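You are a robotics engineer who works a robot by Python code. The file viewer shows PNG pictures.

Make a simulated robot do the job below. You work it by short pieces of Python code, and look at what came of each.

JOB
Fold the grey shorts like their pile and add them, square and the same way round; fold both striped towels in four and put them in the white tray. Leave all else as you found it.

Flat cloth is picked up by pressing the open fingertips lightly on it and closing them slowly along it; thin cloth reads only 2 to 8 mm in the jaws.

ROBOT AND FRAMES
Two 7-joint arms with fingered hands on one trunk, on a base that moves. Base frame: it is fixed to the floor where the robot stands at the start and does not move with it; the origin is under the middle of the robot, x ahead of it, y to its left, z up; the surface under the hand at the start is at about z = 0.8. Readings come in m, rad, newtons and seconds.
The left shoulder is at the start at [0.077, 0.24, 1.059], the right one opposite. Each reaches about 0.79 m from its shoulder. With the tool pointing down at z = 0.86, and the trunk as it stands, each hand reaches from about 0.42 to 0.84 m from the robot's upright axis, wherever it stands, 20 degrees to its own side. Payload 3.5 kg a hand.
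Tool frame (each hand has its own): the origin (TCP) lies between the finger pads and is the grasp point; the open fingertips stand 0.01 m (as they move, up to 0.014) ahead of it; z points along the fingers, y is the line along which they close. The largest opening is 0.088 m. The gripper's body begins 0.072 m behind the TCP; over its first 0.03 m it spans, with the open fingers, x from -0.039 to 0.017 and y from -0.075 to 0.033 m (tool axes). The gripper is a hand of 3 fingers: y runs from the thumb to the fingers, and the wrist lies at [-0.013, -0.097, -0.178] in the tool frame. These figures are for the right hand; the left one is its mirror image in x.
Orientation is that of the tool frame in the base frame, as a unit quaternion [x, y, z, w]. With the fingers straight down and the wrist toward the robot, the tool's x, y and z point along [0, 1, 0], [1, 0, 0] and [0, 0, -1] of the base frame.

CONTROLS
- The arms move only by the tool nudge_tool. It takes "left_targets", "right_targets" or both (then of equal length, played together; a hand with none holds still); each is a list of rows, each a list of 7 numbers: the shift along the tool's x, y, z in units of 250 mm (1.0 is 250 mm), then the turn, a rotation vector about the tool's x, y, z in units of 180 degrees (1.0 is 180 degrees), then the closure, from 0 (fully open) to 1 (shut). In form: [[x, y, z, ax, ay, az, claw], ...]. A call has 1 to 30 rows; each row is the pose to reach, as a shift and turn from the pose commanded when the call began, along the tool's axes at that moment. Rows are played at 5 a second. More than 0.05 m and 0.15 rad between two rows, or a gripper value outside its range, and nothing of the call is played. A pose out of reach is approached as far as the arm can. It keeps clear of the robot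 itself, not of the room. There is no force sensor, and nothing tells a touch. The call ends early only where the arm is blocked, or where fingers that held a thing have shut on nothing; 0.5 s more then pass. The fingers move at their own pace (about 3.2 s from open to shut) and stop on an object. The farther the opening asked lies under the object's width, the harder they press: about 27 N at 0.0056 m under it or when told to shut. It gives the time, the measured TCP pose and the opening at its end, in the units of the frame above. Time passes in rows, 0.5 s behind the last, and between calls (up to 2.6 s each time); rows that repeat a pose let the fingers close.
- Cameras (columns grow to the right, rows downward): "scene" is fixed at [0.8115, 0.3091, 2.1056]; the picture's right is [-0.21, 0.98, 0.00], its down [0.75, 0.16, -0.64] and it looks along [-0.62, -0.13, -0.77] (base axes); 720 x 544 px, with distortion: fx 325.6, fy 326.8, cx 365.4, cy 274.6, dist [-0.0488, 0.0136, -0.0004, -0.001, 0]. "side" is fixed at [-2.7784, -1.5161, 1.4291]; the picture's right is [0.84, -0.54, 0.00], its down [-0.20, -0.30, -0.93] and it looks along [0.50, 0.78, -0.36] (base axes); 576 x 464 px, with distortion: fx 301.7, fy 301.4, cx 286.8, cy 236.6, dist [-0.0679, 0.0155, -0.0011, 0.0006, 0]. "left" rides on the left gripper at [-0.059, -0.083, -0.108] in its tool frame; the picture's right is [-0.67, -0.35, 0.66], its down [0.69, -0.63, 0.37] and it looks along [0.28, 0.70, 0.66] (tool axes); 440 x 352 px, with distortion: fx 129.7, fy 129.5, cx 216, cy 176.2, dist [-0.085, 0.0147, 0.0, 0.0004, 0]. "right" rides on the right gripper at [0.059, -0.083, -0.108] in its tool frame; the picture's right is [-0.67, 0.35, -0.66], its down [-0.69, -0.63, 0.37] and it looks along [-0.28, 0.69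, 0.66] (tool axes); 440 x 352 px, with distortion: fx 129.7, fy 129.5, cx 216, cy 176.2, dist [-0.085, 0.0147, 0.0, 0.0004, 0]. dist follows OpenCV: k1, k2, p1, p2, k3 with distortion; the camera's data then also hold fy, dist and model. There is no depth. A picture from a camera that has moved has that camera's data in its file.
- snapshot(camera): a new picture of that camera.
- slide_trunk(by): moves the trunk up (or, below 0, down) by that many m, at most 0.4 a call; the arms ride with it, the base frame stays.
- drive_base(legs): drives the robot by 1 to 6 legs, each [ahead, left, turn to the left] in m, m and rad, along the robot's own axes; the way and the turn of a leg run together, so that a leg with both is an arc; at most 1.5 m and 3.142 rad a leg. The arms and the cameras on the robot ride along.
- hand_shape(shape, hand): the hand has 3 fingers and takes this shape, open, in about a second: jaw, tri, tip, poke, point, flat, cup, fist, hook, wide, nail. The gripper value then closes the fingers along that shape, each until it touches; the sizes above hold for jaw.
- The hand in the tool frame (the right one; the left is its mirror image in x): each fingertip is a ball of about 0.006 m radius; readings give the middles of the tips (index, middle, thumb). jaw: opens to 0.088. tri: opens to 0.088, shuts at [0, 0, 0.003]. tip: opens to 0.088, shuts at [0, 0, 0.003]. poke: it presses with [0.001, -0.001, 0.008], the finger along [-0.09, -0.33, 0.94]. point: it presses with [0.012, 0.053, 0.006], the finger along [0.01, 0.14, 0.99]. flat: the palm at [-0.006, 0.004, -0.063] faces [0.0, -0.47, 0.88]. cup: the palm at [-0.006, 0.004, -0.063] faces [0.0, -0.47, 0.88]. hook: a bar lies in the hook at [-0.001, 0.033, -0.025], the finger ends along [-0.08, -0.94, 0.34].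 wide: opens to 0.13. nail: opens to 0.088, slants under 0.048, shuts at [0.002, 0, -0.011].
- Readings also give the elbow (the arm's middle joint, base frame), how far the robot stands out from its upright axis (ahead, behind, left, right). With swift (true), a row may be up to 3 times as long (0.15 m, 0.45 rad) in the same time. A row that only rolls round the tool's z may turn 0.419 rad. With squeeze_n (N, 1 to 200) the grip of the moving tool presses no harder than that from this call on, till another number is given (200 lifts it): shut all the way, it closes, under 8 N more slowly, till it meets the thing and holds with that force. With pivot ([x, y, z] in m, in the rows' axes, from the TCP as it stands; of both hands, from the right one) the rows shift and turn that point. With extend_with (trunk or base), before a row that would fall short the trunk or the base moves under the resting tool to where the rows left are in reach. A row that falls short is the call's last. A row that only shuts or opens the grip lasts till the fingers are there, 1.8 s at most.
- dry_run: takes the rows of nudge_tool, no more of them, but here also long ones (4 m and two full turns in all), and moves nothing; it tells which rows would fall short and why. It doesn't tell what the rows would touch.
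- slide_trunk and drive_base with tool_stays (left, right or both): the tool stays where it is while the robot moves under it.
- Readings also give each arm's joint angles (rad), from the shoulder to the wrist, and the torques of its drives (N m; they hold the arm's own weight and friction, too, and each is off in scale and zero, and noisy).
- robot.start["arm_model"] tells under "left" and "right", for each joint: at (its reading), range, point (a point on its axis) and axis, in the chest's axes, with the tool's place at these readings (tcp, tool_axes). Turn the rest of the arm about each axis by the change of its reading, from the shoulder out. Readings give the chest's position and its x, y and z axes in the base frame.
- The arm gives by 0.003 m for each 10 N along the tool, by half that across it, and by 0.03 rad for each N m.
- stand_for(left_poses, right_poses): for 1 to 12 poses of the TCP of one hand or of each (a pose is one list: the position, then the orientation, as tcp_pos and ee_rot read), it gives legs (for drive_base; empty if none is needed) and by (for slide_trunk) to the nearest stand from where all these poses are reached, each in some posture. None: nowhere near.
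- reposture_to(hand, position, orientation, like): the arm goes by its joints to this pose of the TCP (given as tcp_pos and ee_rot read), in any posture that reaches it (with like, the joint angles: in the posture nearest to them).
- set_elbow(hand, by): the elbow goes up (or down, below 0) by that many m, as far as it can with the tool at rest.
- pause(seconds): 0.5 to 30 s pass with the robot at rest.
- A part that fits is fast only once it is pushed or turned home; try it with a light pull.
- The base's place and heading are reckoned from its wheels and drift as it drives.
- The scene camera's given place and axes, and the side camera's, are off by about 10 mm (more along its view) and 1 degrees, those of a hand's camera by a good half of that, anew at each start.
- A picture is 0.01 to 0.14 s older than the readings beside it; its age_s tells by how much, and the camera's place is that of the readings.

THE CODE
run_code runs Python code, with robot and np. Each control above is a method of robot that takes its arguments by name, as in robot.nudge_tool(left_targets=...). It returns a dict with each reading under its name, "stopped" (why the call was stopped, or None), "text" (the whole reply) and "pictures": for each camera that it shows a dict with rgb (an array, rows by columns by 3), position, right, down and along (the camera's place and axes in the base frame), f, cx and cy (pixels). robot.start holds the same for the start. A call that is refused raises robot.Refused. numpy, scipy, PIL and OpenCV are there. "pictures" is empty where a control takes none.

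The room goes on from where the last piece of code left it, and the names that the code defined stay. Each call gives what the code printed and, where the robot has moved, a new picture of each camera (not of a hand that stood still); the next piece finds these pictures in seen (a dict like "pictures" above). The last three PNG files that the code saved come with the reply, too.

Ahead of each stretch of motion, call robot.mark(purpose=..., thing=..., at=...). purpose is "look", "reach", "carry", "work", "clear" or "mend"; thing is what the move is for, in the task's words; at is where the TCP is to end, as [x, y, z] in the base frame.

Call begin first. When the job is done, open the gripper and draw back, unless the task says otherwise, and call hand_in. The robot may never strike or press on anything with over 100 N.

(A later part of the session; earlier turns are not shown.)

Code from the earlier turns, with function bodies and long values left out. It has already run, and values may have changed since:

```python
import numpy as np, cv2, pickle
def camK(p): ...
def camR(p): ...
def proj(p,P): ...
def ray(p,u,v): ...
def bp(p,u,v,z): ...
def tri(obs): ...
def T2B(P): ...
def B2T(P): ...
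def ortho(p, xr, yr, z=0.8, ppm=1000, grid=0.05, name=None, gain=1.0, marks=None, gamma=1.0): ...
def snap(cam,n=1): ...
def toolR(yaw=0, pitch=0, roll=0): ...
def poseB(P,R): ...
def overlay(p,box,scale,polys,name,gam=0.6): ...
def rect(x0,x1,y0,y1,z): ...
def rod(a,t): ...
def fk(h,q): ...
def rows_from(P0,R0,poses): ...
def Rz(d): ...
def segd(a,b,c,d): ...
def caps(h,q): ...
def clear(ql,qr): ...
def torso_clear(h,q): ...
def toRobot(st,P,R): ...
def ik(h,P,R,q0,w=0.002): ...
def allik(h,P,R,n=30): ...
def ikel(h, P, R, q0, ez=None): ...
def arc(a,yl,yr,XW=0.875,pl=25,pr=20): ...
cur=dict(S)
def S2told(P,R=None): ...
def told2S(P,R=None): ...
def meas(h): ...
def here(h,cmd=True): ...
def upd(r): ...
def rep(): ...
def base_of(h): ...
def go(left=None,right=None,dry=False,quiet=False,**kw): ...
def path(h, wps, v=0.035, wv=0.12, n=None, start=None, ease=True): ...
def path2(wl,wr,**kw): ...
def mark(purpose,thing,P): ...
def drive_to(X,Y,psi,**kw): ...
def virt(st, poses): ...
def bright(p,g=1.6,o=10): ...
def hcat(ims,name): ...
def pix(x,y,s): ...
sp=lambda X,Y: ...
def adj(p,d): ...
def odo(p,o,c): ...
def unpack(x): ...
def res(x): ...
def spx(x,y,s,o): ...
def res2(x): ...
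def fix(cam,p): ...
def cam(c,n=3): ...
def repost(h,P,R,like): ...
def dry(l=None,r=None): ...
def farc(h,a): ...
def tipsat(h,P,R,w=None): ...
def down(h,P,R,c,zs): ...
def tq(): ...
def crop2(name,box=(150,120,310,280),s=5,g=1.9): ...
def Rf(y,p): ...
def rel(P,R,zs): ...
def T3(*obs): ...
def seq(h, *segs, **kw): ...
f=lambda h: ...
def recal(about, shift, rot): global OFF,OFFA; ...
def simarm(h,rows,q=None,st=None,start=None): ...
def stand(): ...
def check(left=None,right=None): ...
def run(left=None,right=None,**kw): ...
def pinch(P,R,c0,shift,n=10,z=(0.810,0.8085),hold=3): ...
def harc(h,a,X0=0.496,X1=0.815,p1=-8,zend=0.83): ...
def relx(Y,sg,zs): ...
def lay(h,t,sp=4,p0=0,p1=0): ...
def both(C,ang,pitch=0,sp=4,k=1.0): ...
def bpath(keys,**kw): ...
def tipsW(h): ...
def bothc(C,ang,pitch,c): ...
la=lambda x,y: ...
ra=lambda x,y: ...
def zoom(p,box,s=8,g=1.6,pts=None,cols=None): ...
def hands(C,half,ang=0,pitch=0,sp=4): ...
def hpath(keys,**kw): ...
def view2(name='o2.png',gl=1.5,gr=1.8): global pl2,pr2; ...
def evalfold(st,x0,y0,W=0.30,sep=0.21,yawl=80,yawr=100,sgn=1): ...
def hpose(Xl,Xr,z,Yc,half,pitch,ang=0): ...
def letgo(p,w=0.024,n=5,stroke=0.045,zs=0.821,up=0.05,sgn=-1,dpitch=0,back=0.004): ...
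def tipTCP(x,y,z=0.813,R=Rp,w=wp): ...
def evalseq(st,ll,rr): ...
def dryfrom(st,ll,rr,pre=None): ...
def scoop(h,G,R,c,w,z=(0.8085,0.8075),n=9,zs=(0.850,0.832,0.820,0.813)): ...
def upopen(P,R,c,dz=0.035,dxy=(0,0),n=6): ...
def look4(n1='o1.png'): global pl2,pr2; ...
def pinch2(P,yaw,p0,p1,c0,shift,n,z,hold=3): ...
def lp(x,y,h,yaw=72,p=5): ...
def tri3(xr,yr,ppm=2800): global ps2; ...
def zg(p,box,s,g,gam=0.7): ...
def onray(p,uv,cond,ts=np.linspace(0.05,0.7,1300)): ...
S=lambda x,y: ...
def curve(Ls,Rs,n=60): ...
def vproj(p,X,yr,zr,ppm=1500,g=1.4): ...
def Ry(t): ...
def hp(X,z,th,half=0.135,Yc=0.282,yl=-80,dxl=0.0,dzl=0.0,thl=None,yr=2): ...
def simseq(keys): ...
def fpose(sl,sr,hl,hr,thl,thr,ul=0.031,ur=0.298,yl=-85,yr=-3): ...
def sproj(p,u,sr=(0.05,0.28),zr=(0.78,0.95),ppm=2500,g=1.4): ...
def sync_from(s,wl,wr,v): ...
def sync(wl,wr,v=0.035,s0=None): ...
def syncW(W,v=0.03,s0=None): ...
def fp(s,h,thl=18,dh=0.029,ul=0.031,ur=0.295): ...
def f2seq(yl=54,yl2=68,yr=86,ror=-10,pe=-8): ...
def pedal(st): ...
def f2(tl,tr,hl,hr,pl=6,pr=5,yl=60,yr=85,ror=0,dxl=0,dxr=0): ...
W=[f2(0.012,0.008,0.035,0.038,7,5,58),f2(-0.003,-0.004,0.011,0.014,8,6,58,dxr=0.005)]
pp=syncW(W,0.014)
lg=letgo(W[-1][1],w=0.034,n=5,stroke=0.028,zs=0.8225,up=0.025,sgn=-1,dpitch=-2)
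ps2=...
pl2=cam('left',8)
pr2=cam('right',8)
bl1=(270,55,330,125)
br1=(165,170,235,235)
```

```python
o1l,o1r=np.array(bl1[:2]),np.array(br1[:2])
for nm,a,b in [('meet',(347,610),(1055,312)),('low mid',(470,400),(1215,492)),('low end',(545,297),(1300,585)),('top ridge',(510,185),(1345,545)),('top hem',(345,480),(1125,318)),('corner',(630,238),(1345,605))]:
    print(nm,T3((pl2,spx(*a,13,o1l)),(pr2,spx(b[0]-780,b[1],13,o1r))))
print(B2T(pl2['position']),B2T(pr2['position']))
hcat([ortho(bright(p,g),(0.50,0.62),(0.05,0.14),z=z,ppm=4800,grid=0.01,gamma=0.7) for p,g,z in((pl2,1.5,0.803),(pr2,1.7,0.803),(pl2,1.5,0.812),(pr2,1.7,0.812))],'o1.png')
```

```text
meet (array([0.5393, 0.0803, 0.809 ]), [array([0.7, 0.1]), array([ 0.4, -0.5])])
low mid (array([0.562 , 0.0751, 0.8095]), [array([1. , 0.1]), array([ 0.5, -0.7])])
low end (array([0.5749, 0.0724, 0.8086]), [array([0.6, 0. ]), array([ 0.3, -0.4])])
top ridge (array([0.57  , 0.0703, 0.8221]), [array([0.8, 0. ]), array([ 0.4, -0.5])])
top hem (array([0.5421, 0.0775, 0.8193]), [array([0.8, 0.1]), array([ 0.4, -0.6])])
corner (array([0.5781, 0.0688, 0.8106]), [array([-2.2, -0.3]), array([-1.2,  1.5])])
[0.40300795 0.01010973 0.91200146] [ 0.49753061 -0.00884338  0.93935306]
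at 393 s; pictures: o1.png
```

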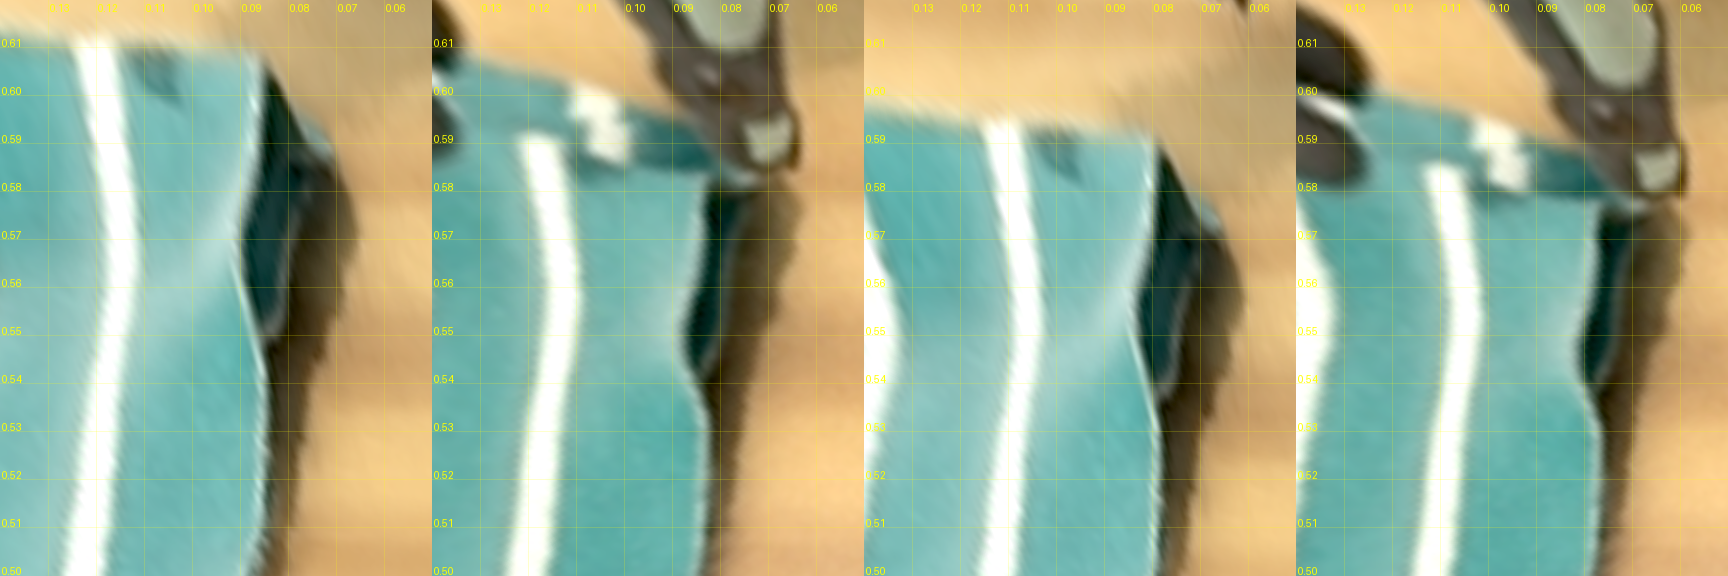

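```python
def scoop(F,yaw,w0,p0,p1,n,zt=0.8052,fshift=0.0,hold=3):
    # F: xy of the fingertips; the thumb's middle is kept at height zt
    out=[];d=np.array([np.cos(np.deg2rad(yaw)),np.sin(np.deg2rad(yaw)),0])
    for i in range(0,n+1):
        t=i/n;w=w0*(1-t);p=p0+(p1-p0)*t;R=toolR(yaw,p);hw=w/2+0.006
        Q=np.r_[F,0]+d*fshift*t-R@np.array([0,hw,0.003]);Q[2]=zt-(R@np.array([0,-hw,0.002]))[2]
        out.append((Q,R,1-w/0.088))
    return out+[out[-1]]*hold
sc=scoop((0.563,0.120),84,0.047,12,6,14,fshift=-0.003)
P0,R0,c0=sc[0];print(np.round(tipsat('right',P0,R0,0.047),4))
rr=path('right',[(P0+[0,-0.002,0.024],R0,c0)],n=5)+[(P0+[0,-0.002,dz],R0,c0) for dz in (0.014,0.006,0.002)]+sc
print(min(clear(np.array(cur['left_joint angles']),b[0]) for b in simarm('right',rr)))
if check(None,rr):
    mark('mend','teal towel, far right corner (both layers)',rr[-1][0])
    go(right=rr)
    print(cur['right_fingertips'])
    view2()
    hcat([zg(pl2,(240,30,340,140),8,1.7,0.65),zg(pr2,(160,160,250,250),9,2.0,0.6)],'o1.png')
```

```text
[[0.5585 0.1207 0.8152]
 [0.5717 0.1192 0.816 ]
 [0.5562 0.0626 0.8044]]
0.03308204070255148
every row is in reach | right n26 elbow z>=1.12 Y -0.29..-0.25 j4<=2.22 err 0.000
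t 398.1 stopped None stand [ 1.4000e-02 -9.2000e-02  5.3727e+01] chest z 1.0657
left [0.408  0.1211 0.8161] w 0.0026 cmd-meas [ 0.7 -0.1 -0.1] rot 0.002 yaw 58 z [ 0.08  0.12 -0.99] q [ 1.9  -0.07 -1.54  1.52  1.58 -2.1   2.83] elbow [0.17 0.25 1.06]
right [0.5615 0.1108 0.8098] w 0.0035 cmd-meas [ 0.5 -0.  -2. ] rot 0.005 yaw 84 z [ 0.01  0.1  -0.99] q [ 1.39  1.76 -1.59  2.12  1.26 -0.36  0.55] elbow [ 0.54 -0.25  1.13]
[[0.0062, 0.0055, 0.0022], [-0.0091, 0.0059, 0.0016], [-0.0007, 0.0038, -0.0022]]
at 398 s; pictures: scene, right, side, o2.png, o1.png
```

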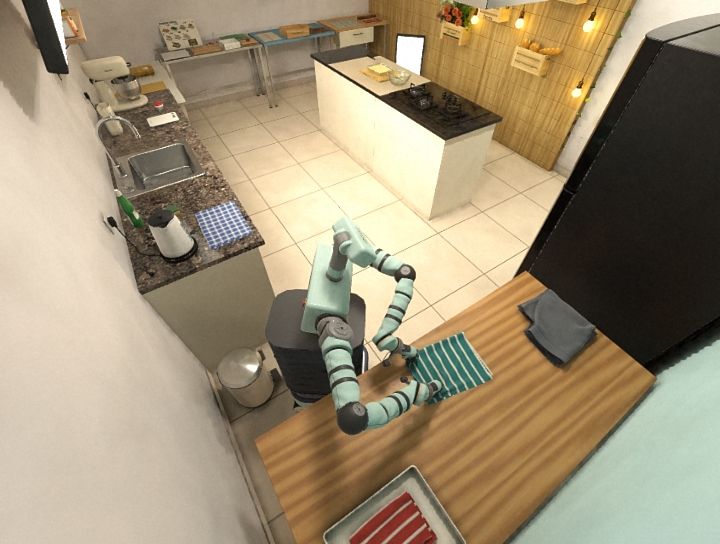

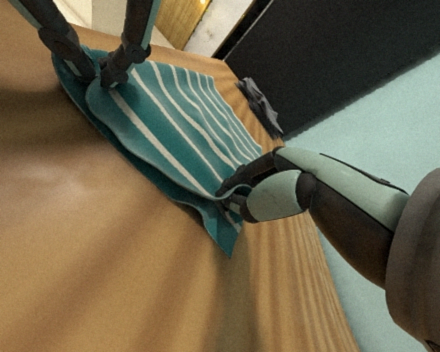

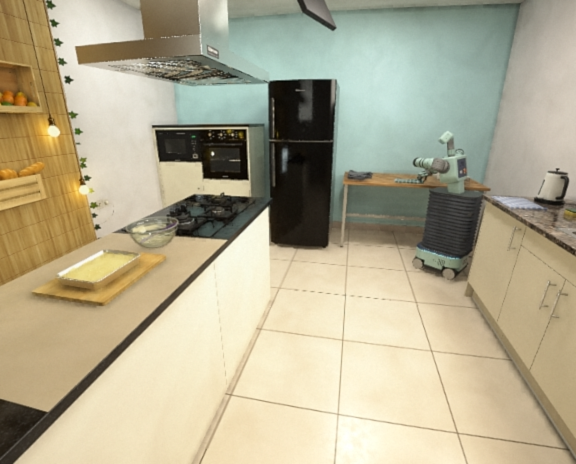

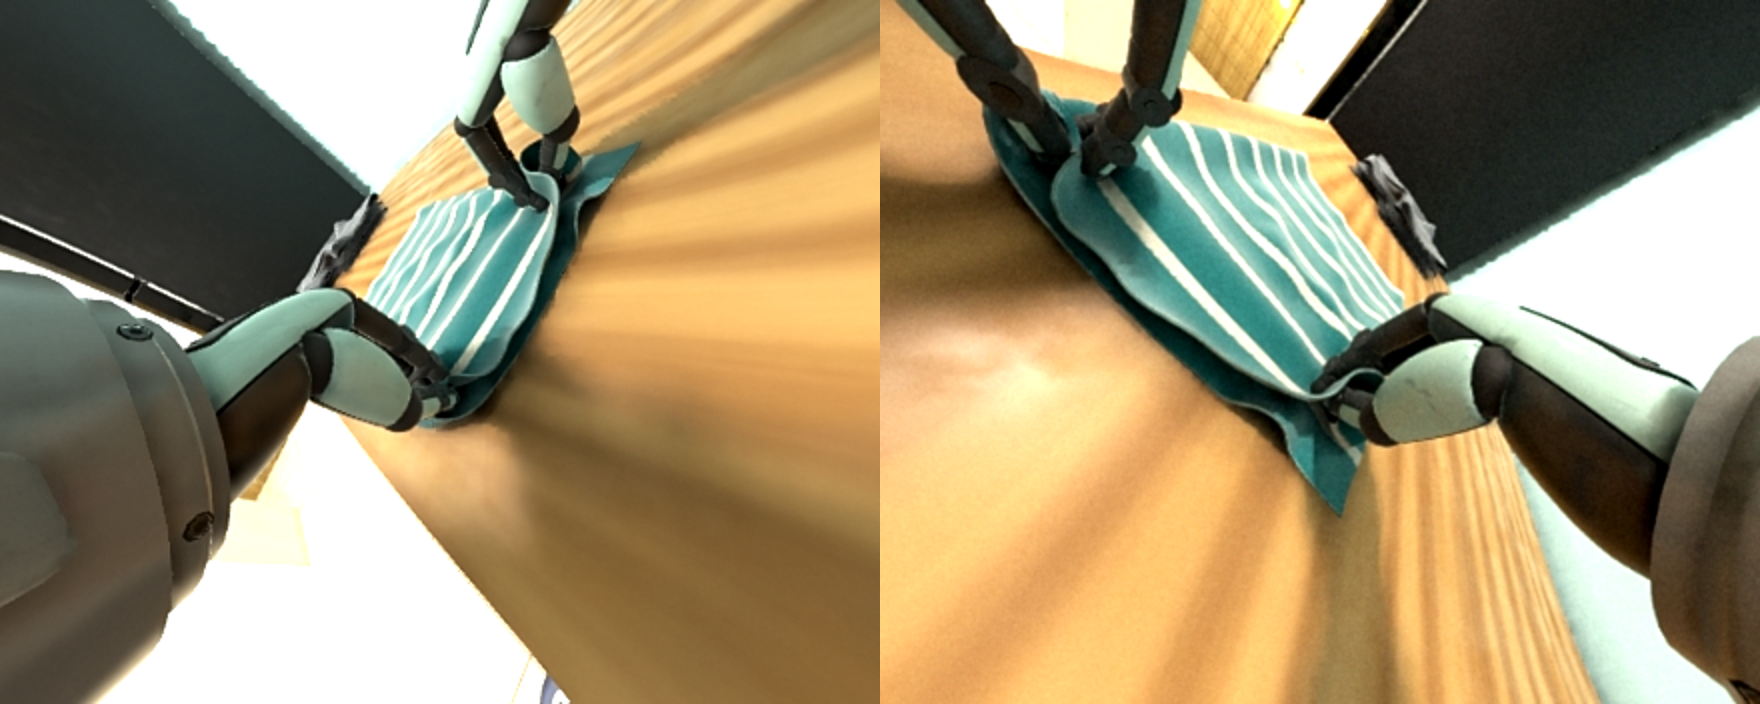

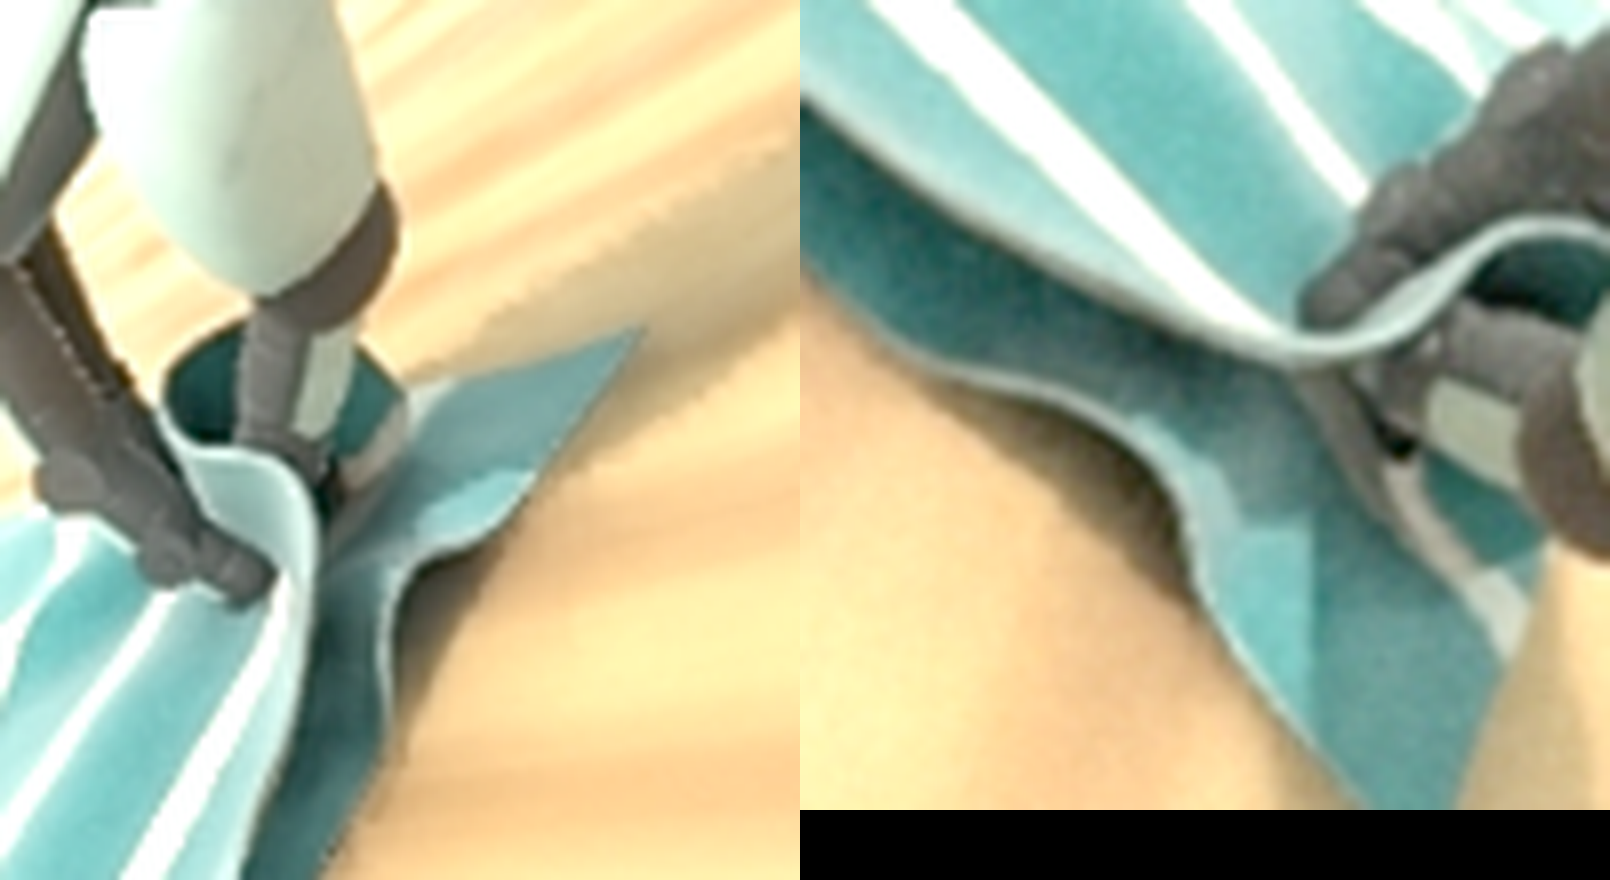

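```python
pl2=cam('left',6);pr2=cam('right',6);ps2=cam('scene',5)
print('corner',T3((pl2,pix(640,142,2)),(pr2,pix(1342-880,516,2))),'s7',T3((pl2,pix(583,157,2)),(pr2,pix(1358-880,463,2))),'wave',T3((pl2,pix(582,203,2)),(pr2,pix(1275-880,415,2))))
hcat([ortho(bright(p,g),(0.36,0.68),(0.03,0.45),z=0.805,ppm=1400,grid=0.02) for p,g in((pl2,1.5),(pr2,1.7),(ps2,1.3))],'o1.png')
```

```text
corner (array([0.5921, 0.068 , 0.8029]), [array([ 0.7, -0.2]), array([ 0.1, -0.7])]) s7 (array([0.5989, 0.1012, 0.804 ]), [array([ 2.4, -0.3]), array([ 0.8, -2.6])]) wave (array([0.5301, 0.0811, 0.8188]), [array([-0.5, -0. ]), array([-0.3,  0.6])])
at 398 s; pictures: o1.png
```

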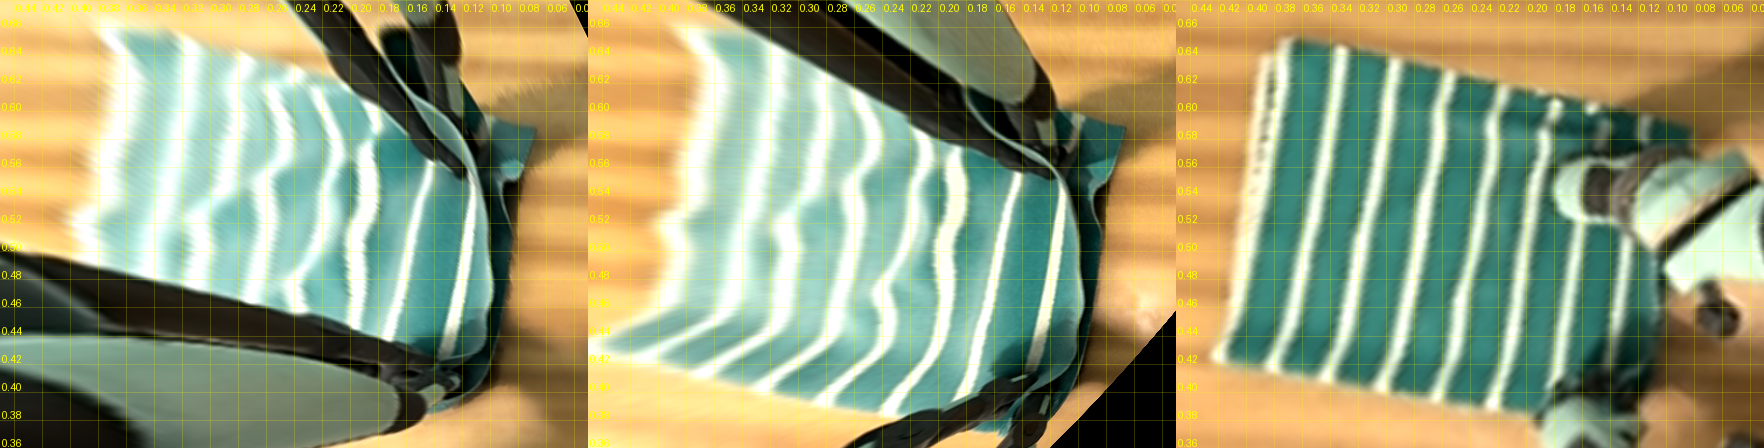

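```python
def byTips(h,T,yaw,p,w,thumb=True):
    R=toolR(yaw,p);hw=w/2+0.006
    return (np.array(T,float)-R@np.array([0,-hw if thumb else hw,0.002]),R,1-w/0.088)
P,R=here('right')
a1=byTips('right',(0.562,0.117,0.817),83,6,0.012,False)
a2=byTips('right',(0.561,0.116,0.826),82,7,0.045,False)
a3=byTips('right',(0.542,0.052,0.818),80,16,0.055)
rr=path('right',[a1],n=3)
rr+=path('right',[a2],n=6,start=rr[-1],ease=False)
rr+=path('right',[a3],n=3,start=rr[-1],ease=False)
print(min(clear(np.array(cur['left_joint angles']),b[0]) for b in simarm('right',rr)))
if check(None,rr):
    mark('mend','teal towel, far right corner (both layers)',rr[-1][0])
    go(right=rr)
    view2()
    pl2=cam('left',6);pr2=cam('right',6)
    bl1=(240,20,370,180);br1=(110,120,250,260)
    hcat([zg(pl2,bl1,6,1.7,0.65),zg(pr2,br1,7,2.0,0.6)],'o1.png')
```

```text
0.015468759350973721
every row is in reach | right n12 elbow z>=1.12 Y -0.29..-0.25 j4<=2.30 err 0.000
t 401.1 stopped None stand [ 1.5000e-02 -9.2000e-02  5.3727e+01] chest z 1.0656
left [0.4081 0.1214 0.8159] w 0.0026 cmd-meas [ 0.6 -0.4  0.1] rot 0.002 yaw 58 z [ 0.07  0.12 -0.99] q [ 1.9  -0.07 -1.54  1.52  1.58 -2.1   2.83] elbow [0.17 0.25 1.06]
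right [0.5471 0.0834 0.8294] w 0.057 cmd-meas [ 0.4 -0.2 -0.2] rot 0.004 yaw 80 z [ 0.05  0.27 -0.96] q [ 1.18  1.92 -1.48  2.3   0.14 -0.23  1.58] elbow [ 0.52 -0.29  1.15]
at 401 s; pictures: scene, right, side, o2.png, o1.png
```

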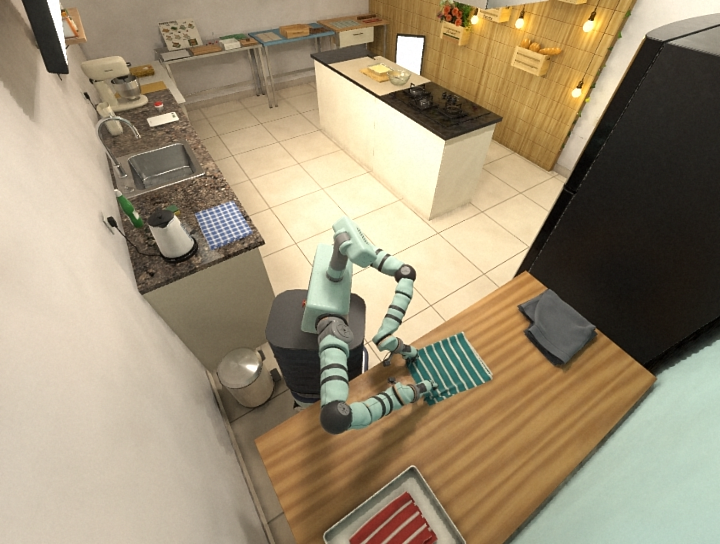

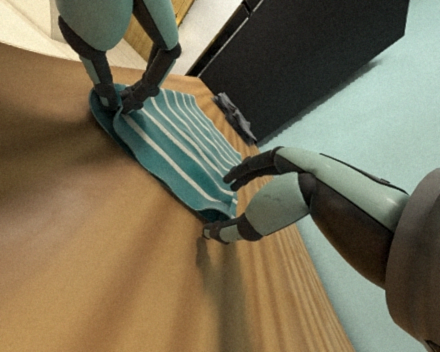

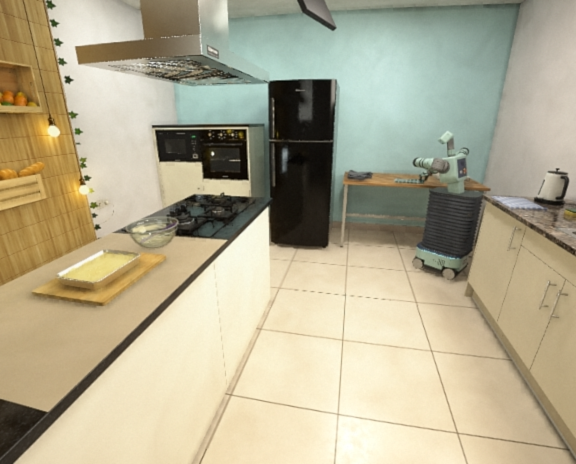

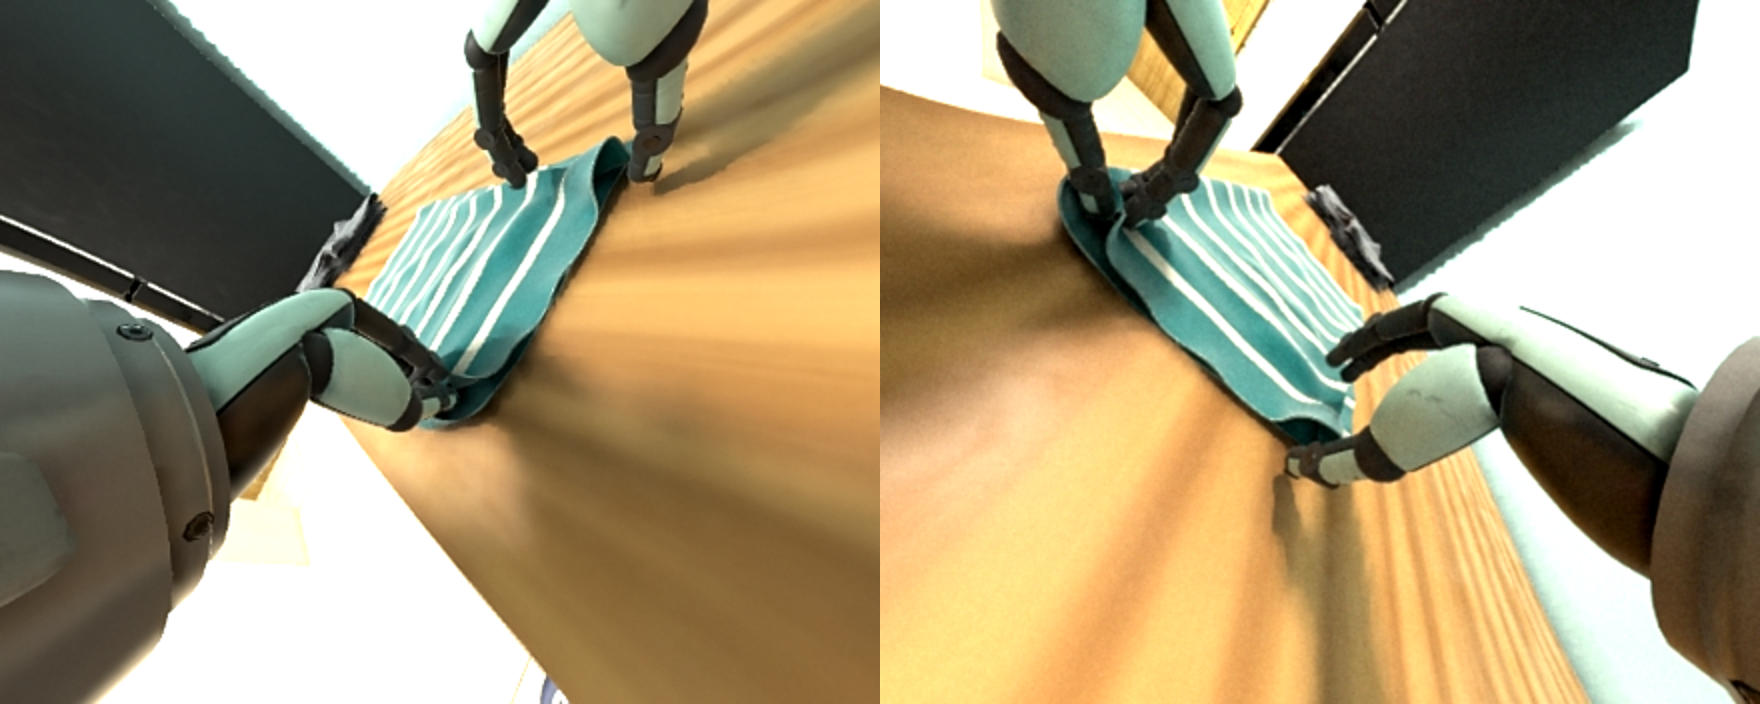

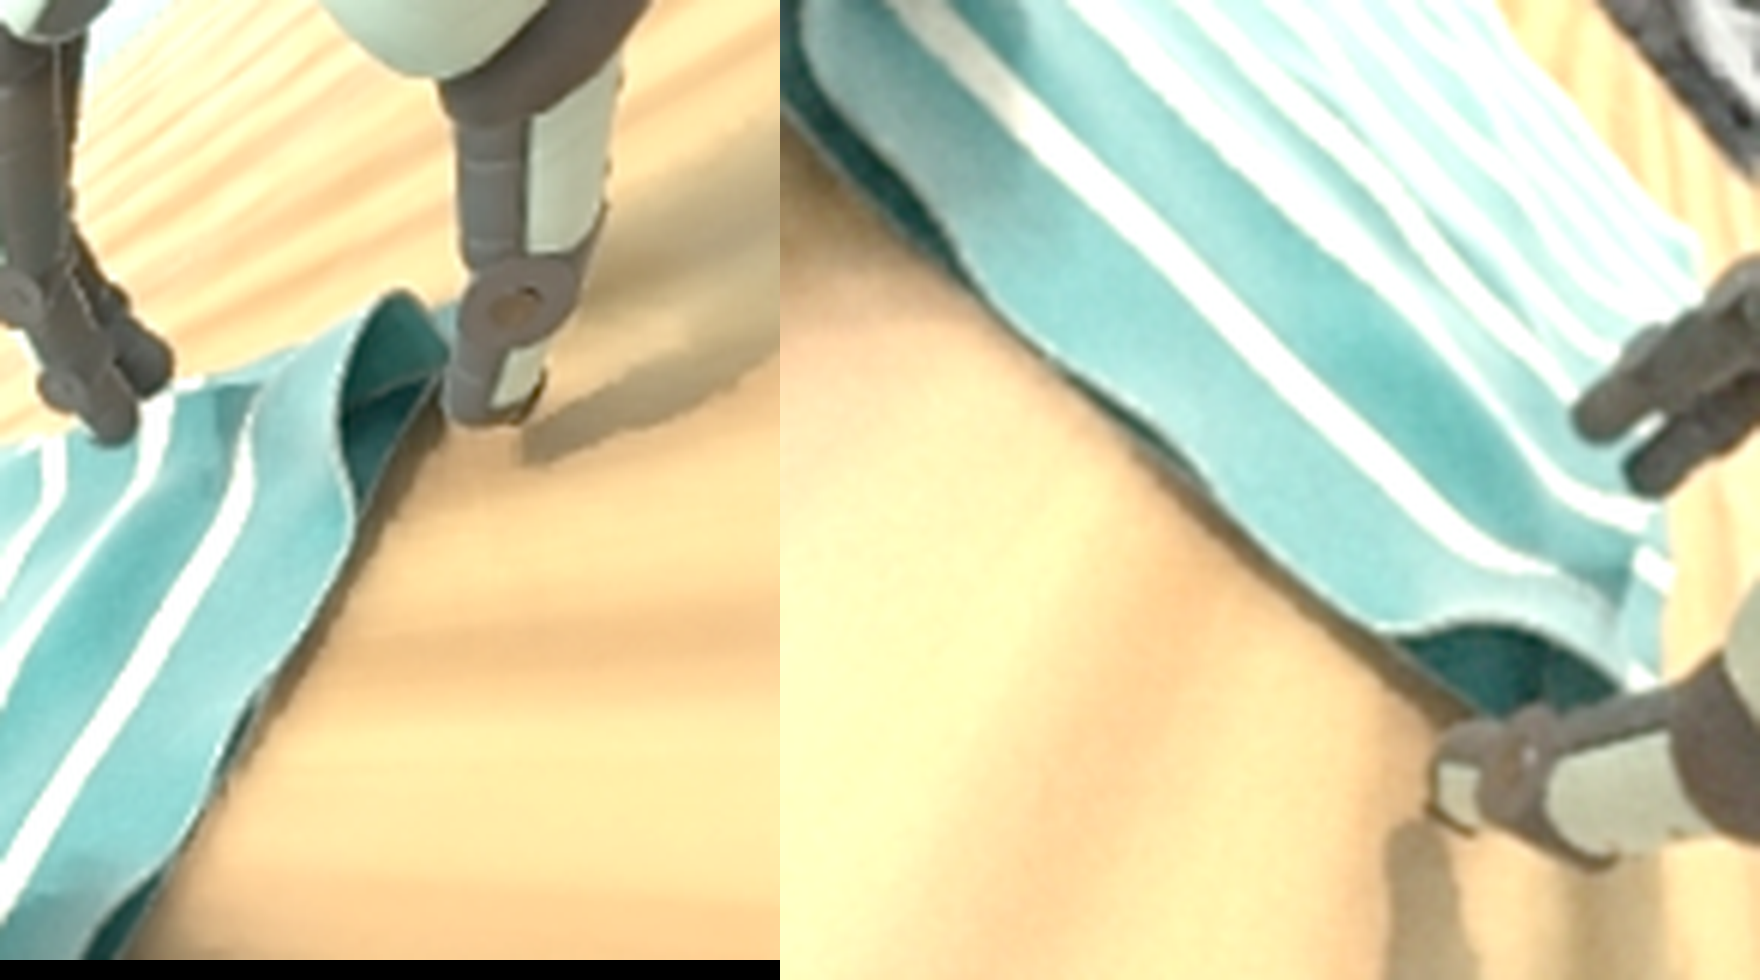

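```python
def pairclr(pp):
    return min(clear(a[0],b[0]) for a,b in zip(simarm('left',pp['left']),simarm('right',pp['right'])))
for yr_,p_,X in [(80,16,0.49),(88,16,0.49),(95,14,0.49),(88,20,0.49),(88,16,0.50)]:
    wl=[(np.array([0.410,0.135,0.86]),toolR(56,7),1),(np.array([0.412,0.152,0.885]),toolR(54,5),1)]
    wr=[byTips('right',(0.535,0.05,0.818),(80+yr_)/2,16,0.055),byTips('right',(X,0.06,0.815),yr_,p_,0.055)]
    pp=sync(wl,wr,0.016)
    print(yr_,p_,X,round(pairclr(pp),3),dry(pp['left'],pp['right']))
```

```text
80 16 0.49 0.019 every row is in reach
88 16 0.49 0.02 every row is in reach
95 14 0.49 0.021 every row is in reach
88 20 0.49 0.02 every row is in reach
88 16 0.5 0.02 every row is in reach
at 401 s; pictures: scene, side
```

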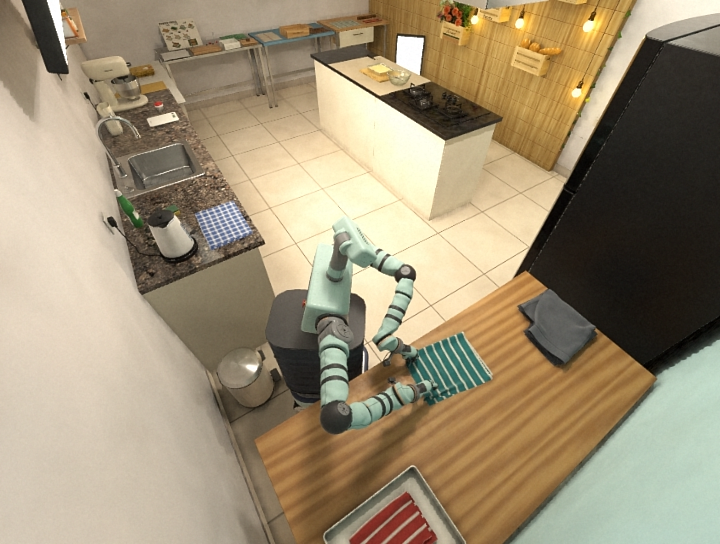

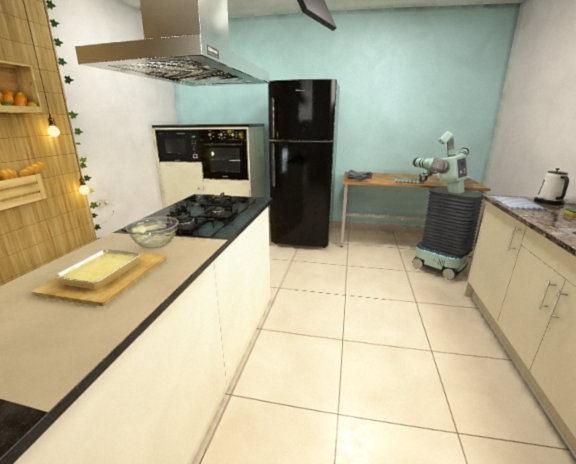

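```python
wl=[(np.array([0.410,0.135,0.86]),toolR(56,7),1),(np.array([0.412,0.152,0.885]),toolR(54,5),1)]
wr=[byTips('right',(0.535,0.05,0.822),84,18,0.062),byTips('right',(0.492,0.062,0.820),86,20,0.07)]
pp=sync(wl,wr,0.014)
print(pairclr(pp))
if check(**pp):
    mark('mend','teal towel, far right corner (both layers)',wr[-1][0])
    go(**pp)
    view2()
    pl2=cam('left',6);pr2=cam('right',6)
    hcat([zg(pl2,(200,90,400,270),4,1.7,0.65),zg(pr2,(90,110,270,270),5,2.0,0.6)],'o1.png')
```

```text
0.019189639513474507
every row is in reach | left n8 elbow z>=1.06 Y 0.25..0.29 j4<=1.62 err 0.000 | right n8 elbow z>=1.13 Y -0.30..-0.29 j4<=2.42 err 0.000
t 403.1 stopped None stand [ 1.4000e-02 -9.2000e-02  5.3727e+01] chest z 1.0668
left [0.4121 0.1523 0.8851] w 0.0026 cmd-meas [-0.1 -0.3 -0.1] rot 0.006 yaw 54 z [ 0.05  0.08 -1.  ] q [ 1.98  0.09 -1.42  1.6   1.66 -2.06  2.64] elbow [0.15 0.28 1.1 ]
right [0.494  0.0993 0.836 ] w 0.0722 cmd-meas [ 0.6  0.4 -0.1] rot 0.008 yaw 86 z [ 0.03  0.33 -0.94] q [ 1.15  1.89 -1.47  2.42 -0.1  -0.32  1.78] elbow [ 0.52 -0.29  1.14]
at 403 s; pictures: scene, right, left, side, o2.png, o1.png
```

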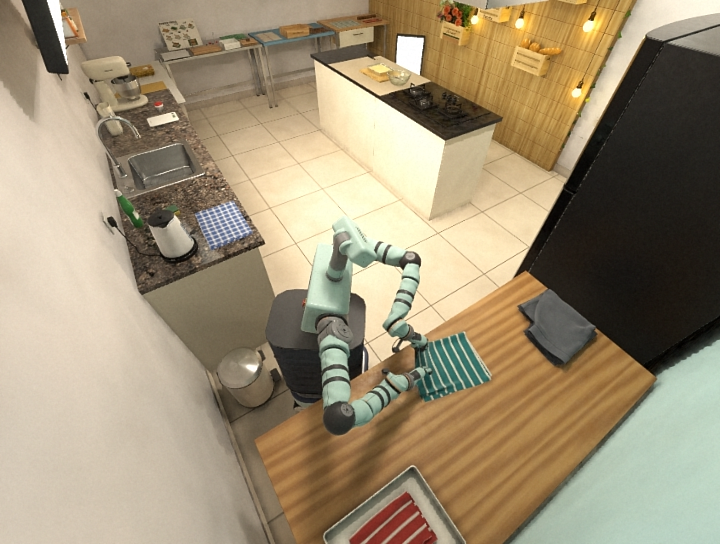

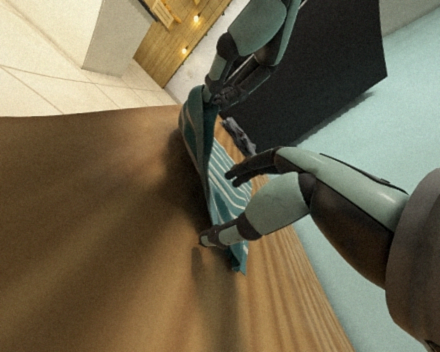

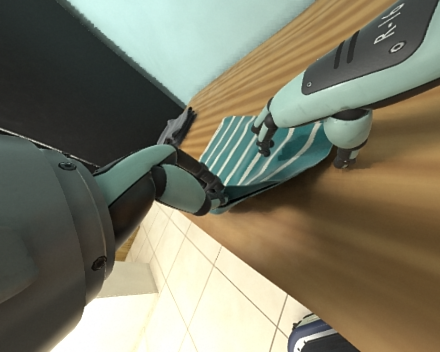

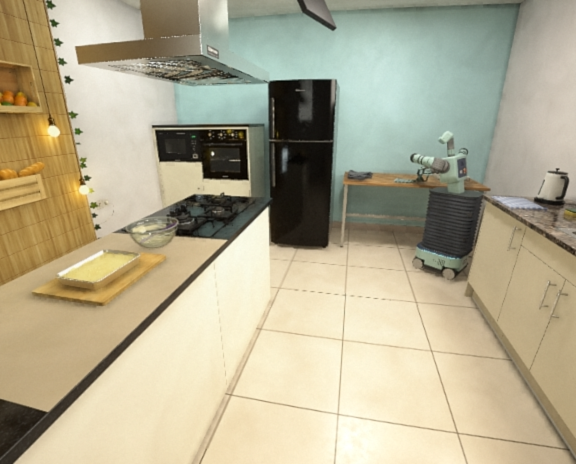

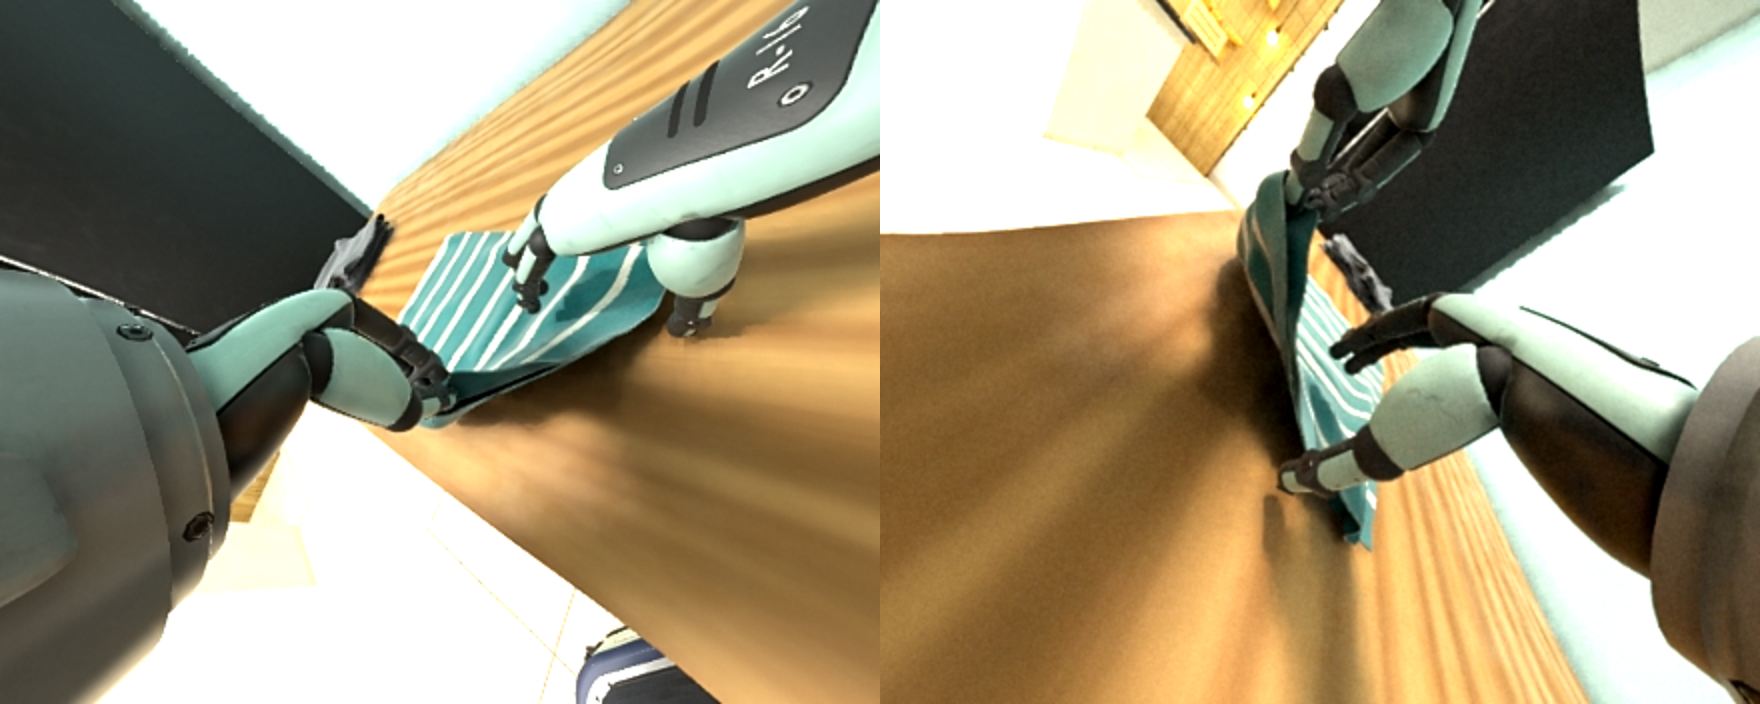

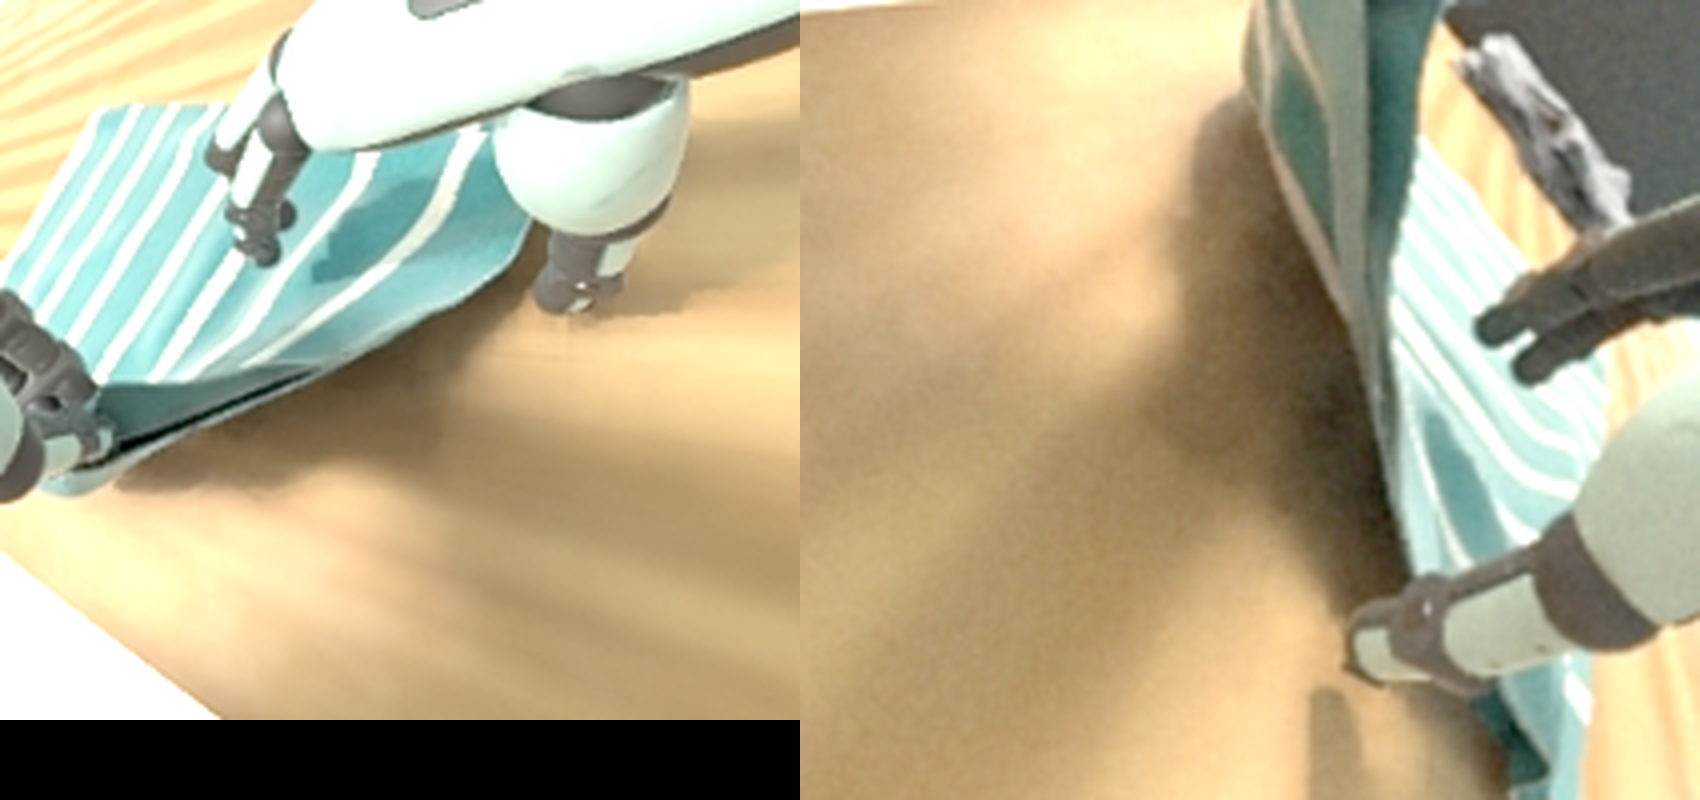

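```python
def curve3(pa,A,pb,B):
    B=np.array(B,float);t=np.linspace(0,len(B)-1,400);Bs=np.c_[np.interp(t,range(len(B)),B[:,0]),np.interp(t,range(len(B)),B[:,1])]
    for a in A:
        c=B2T(pa['position']);d=B2T(bp(pa,*a,0.5))-c;d/=np.linalg.norm(d);X=c+np.linspace(0.05,0.35,1200)[:,None]*d
        uv=proj(pb,T2B(X));D=np.linalg.norm(uv[:,None]-Bs[None],axis=2);i,j=np.unravel_index(D.argmin(),D.shape)
        print(np.round(X[i],4),round(D[i,j],2))
A=[spx(x,y,4,np.array([200,90])) for x,y in [(531,215),(517,260),(470,292),(400,333),(330,372),(200,428)]]
B=[spx(x-800,y,5,np.array([90,110])) for x,y in [(1510,760),(1470,700),(1413,575),(1393,510),(1378,440),(1358,350),(1340,250),(1330,120)]]
curve3(pl2,A,pr2,B)
print(np.round(tipsat('right',*here('right',False)),4))
```

```text
[0.5285 0.0762 0.8065] 0.17
[0.504  0.0756 0.819 ] 0.07
[0.4919 0.0855 0.8212] 0.08
[0.4737 0.0997 0.8285] 0.11
[0.4556 0.1133 0.8368] 0.07
[0.4266 0.1393 0.8535] 0.08
[[0.4919 0.1388 0.8459]
 [0.5068 0.1378 0.8446]
 [0.4927 0.0615 0.819 ]]
at 403 s; pictures: none, as the robot has not moved
```

```python
Lh=here('left')+(1,)
wr=[byTips('right',(0.484,0.070,0.8085),84,21,0.07),byTips('right',(0.484,0.088,0.8072),84,22,0.07),byTips('right',(0.490,0.103,0.8072),84,22,0.068),byTips('right',(0.52,0.100,0.8072),84,22,0.062),byTips('right',(0.553,0.094,0.8072),83,21,0.055)]
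wl=[Lh,Lh,Lh,(np.array([0.411,0.143,0.872]),toolR(55,6),1),(np.array([0.409,0.127,0.84]),toolR(56,7),1)]
pp=sync(wl,wr,0.008)
print(pairclr(pp))
if check(**pp):
    mark('mend','teal towel, far right corner (both layers)',wr[-1][0])
    go(**pp)
    view2()
    pl2=cam('left',6);pr2=cam('right',6)
    hcat([zg(pl2,(220,30,380,230),5,1.7,0.65),zg(pr2,(120,130,270,280),6,2.0,0.6)],'o1.png')
```

```text
0.03535843980542787
every row is in reach | left n17 elbow z>=1.08 Y 0.26..0.29 j4<=1.62 err 0.000 | right n17 elbow z>=1.11 Y -0.28..-0.25 j4<=2.43 err 0.000
t 407.0 stopped None stand [ 1.4000e-02 -9.2000e-02  5.3727e+01] chest z 1.0668
left [0.4085 0.1275 0.8399] w 0.0026 cmd-meas [ 0.5 -0.5  0.1] rot 0.003 yaw 56 z [ 0.07  0.1  -0.99] q [ 1.96 -0.02 -1.52  1.57  1.61 -2.06  2.76] elbow [0.16 0.26 1.08]
right [0.5563 0.1237 0.8218] w 0.0538 cmd-meas [ 0.5  0.6 -0.7] rot 0.002 yaw 83 z [ 0.04  0.35 -0.93] q [ 1.08  1.79 -1.37  2.17 -0.22 -0.2   1.87] elbow [ 0.54 -0.27  1.12]
at 407 s; pictures: scene, right, left, side, o2.png, o1.png
```

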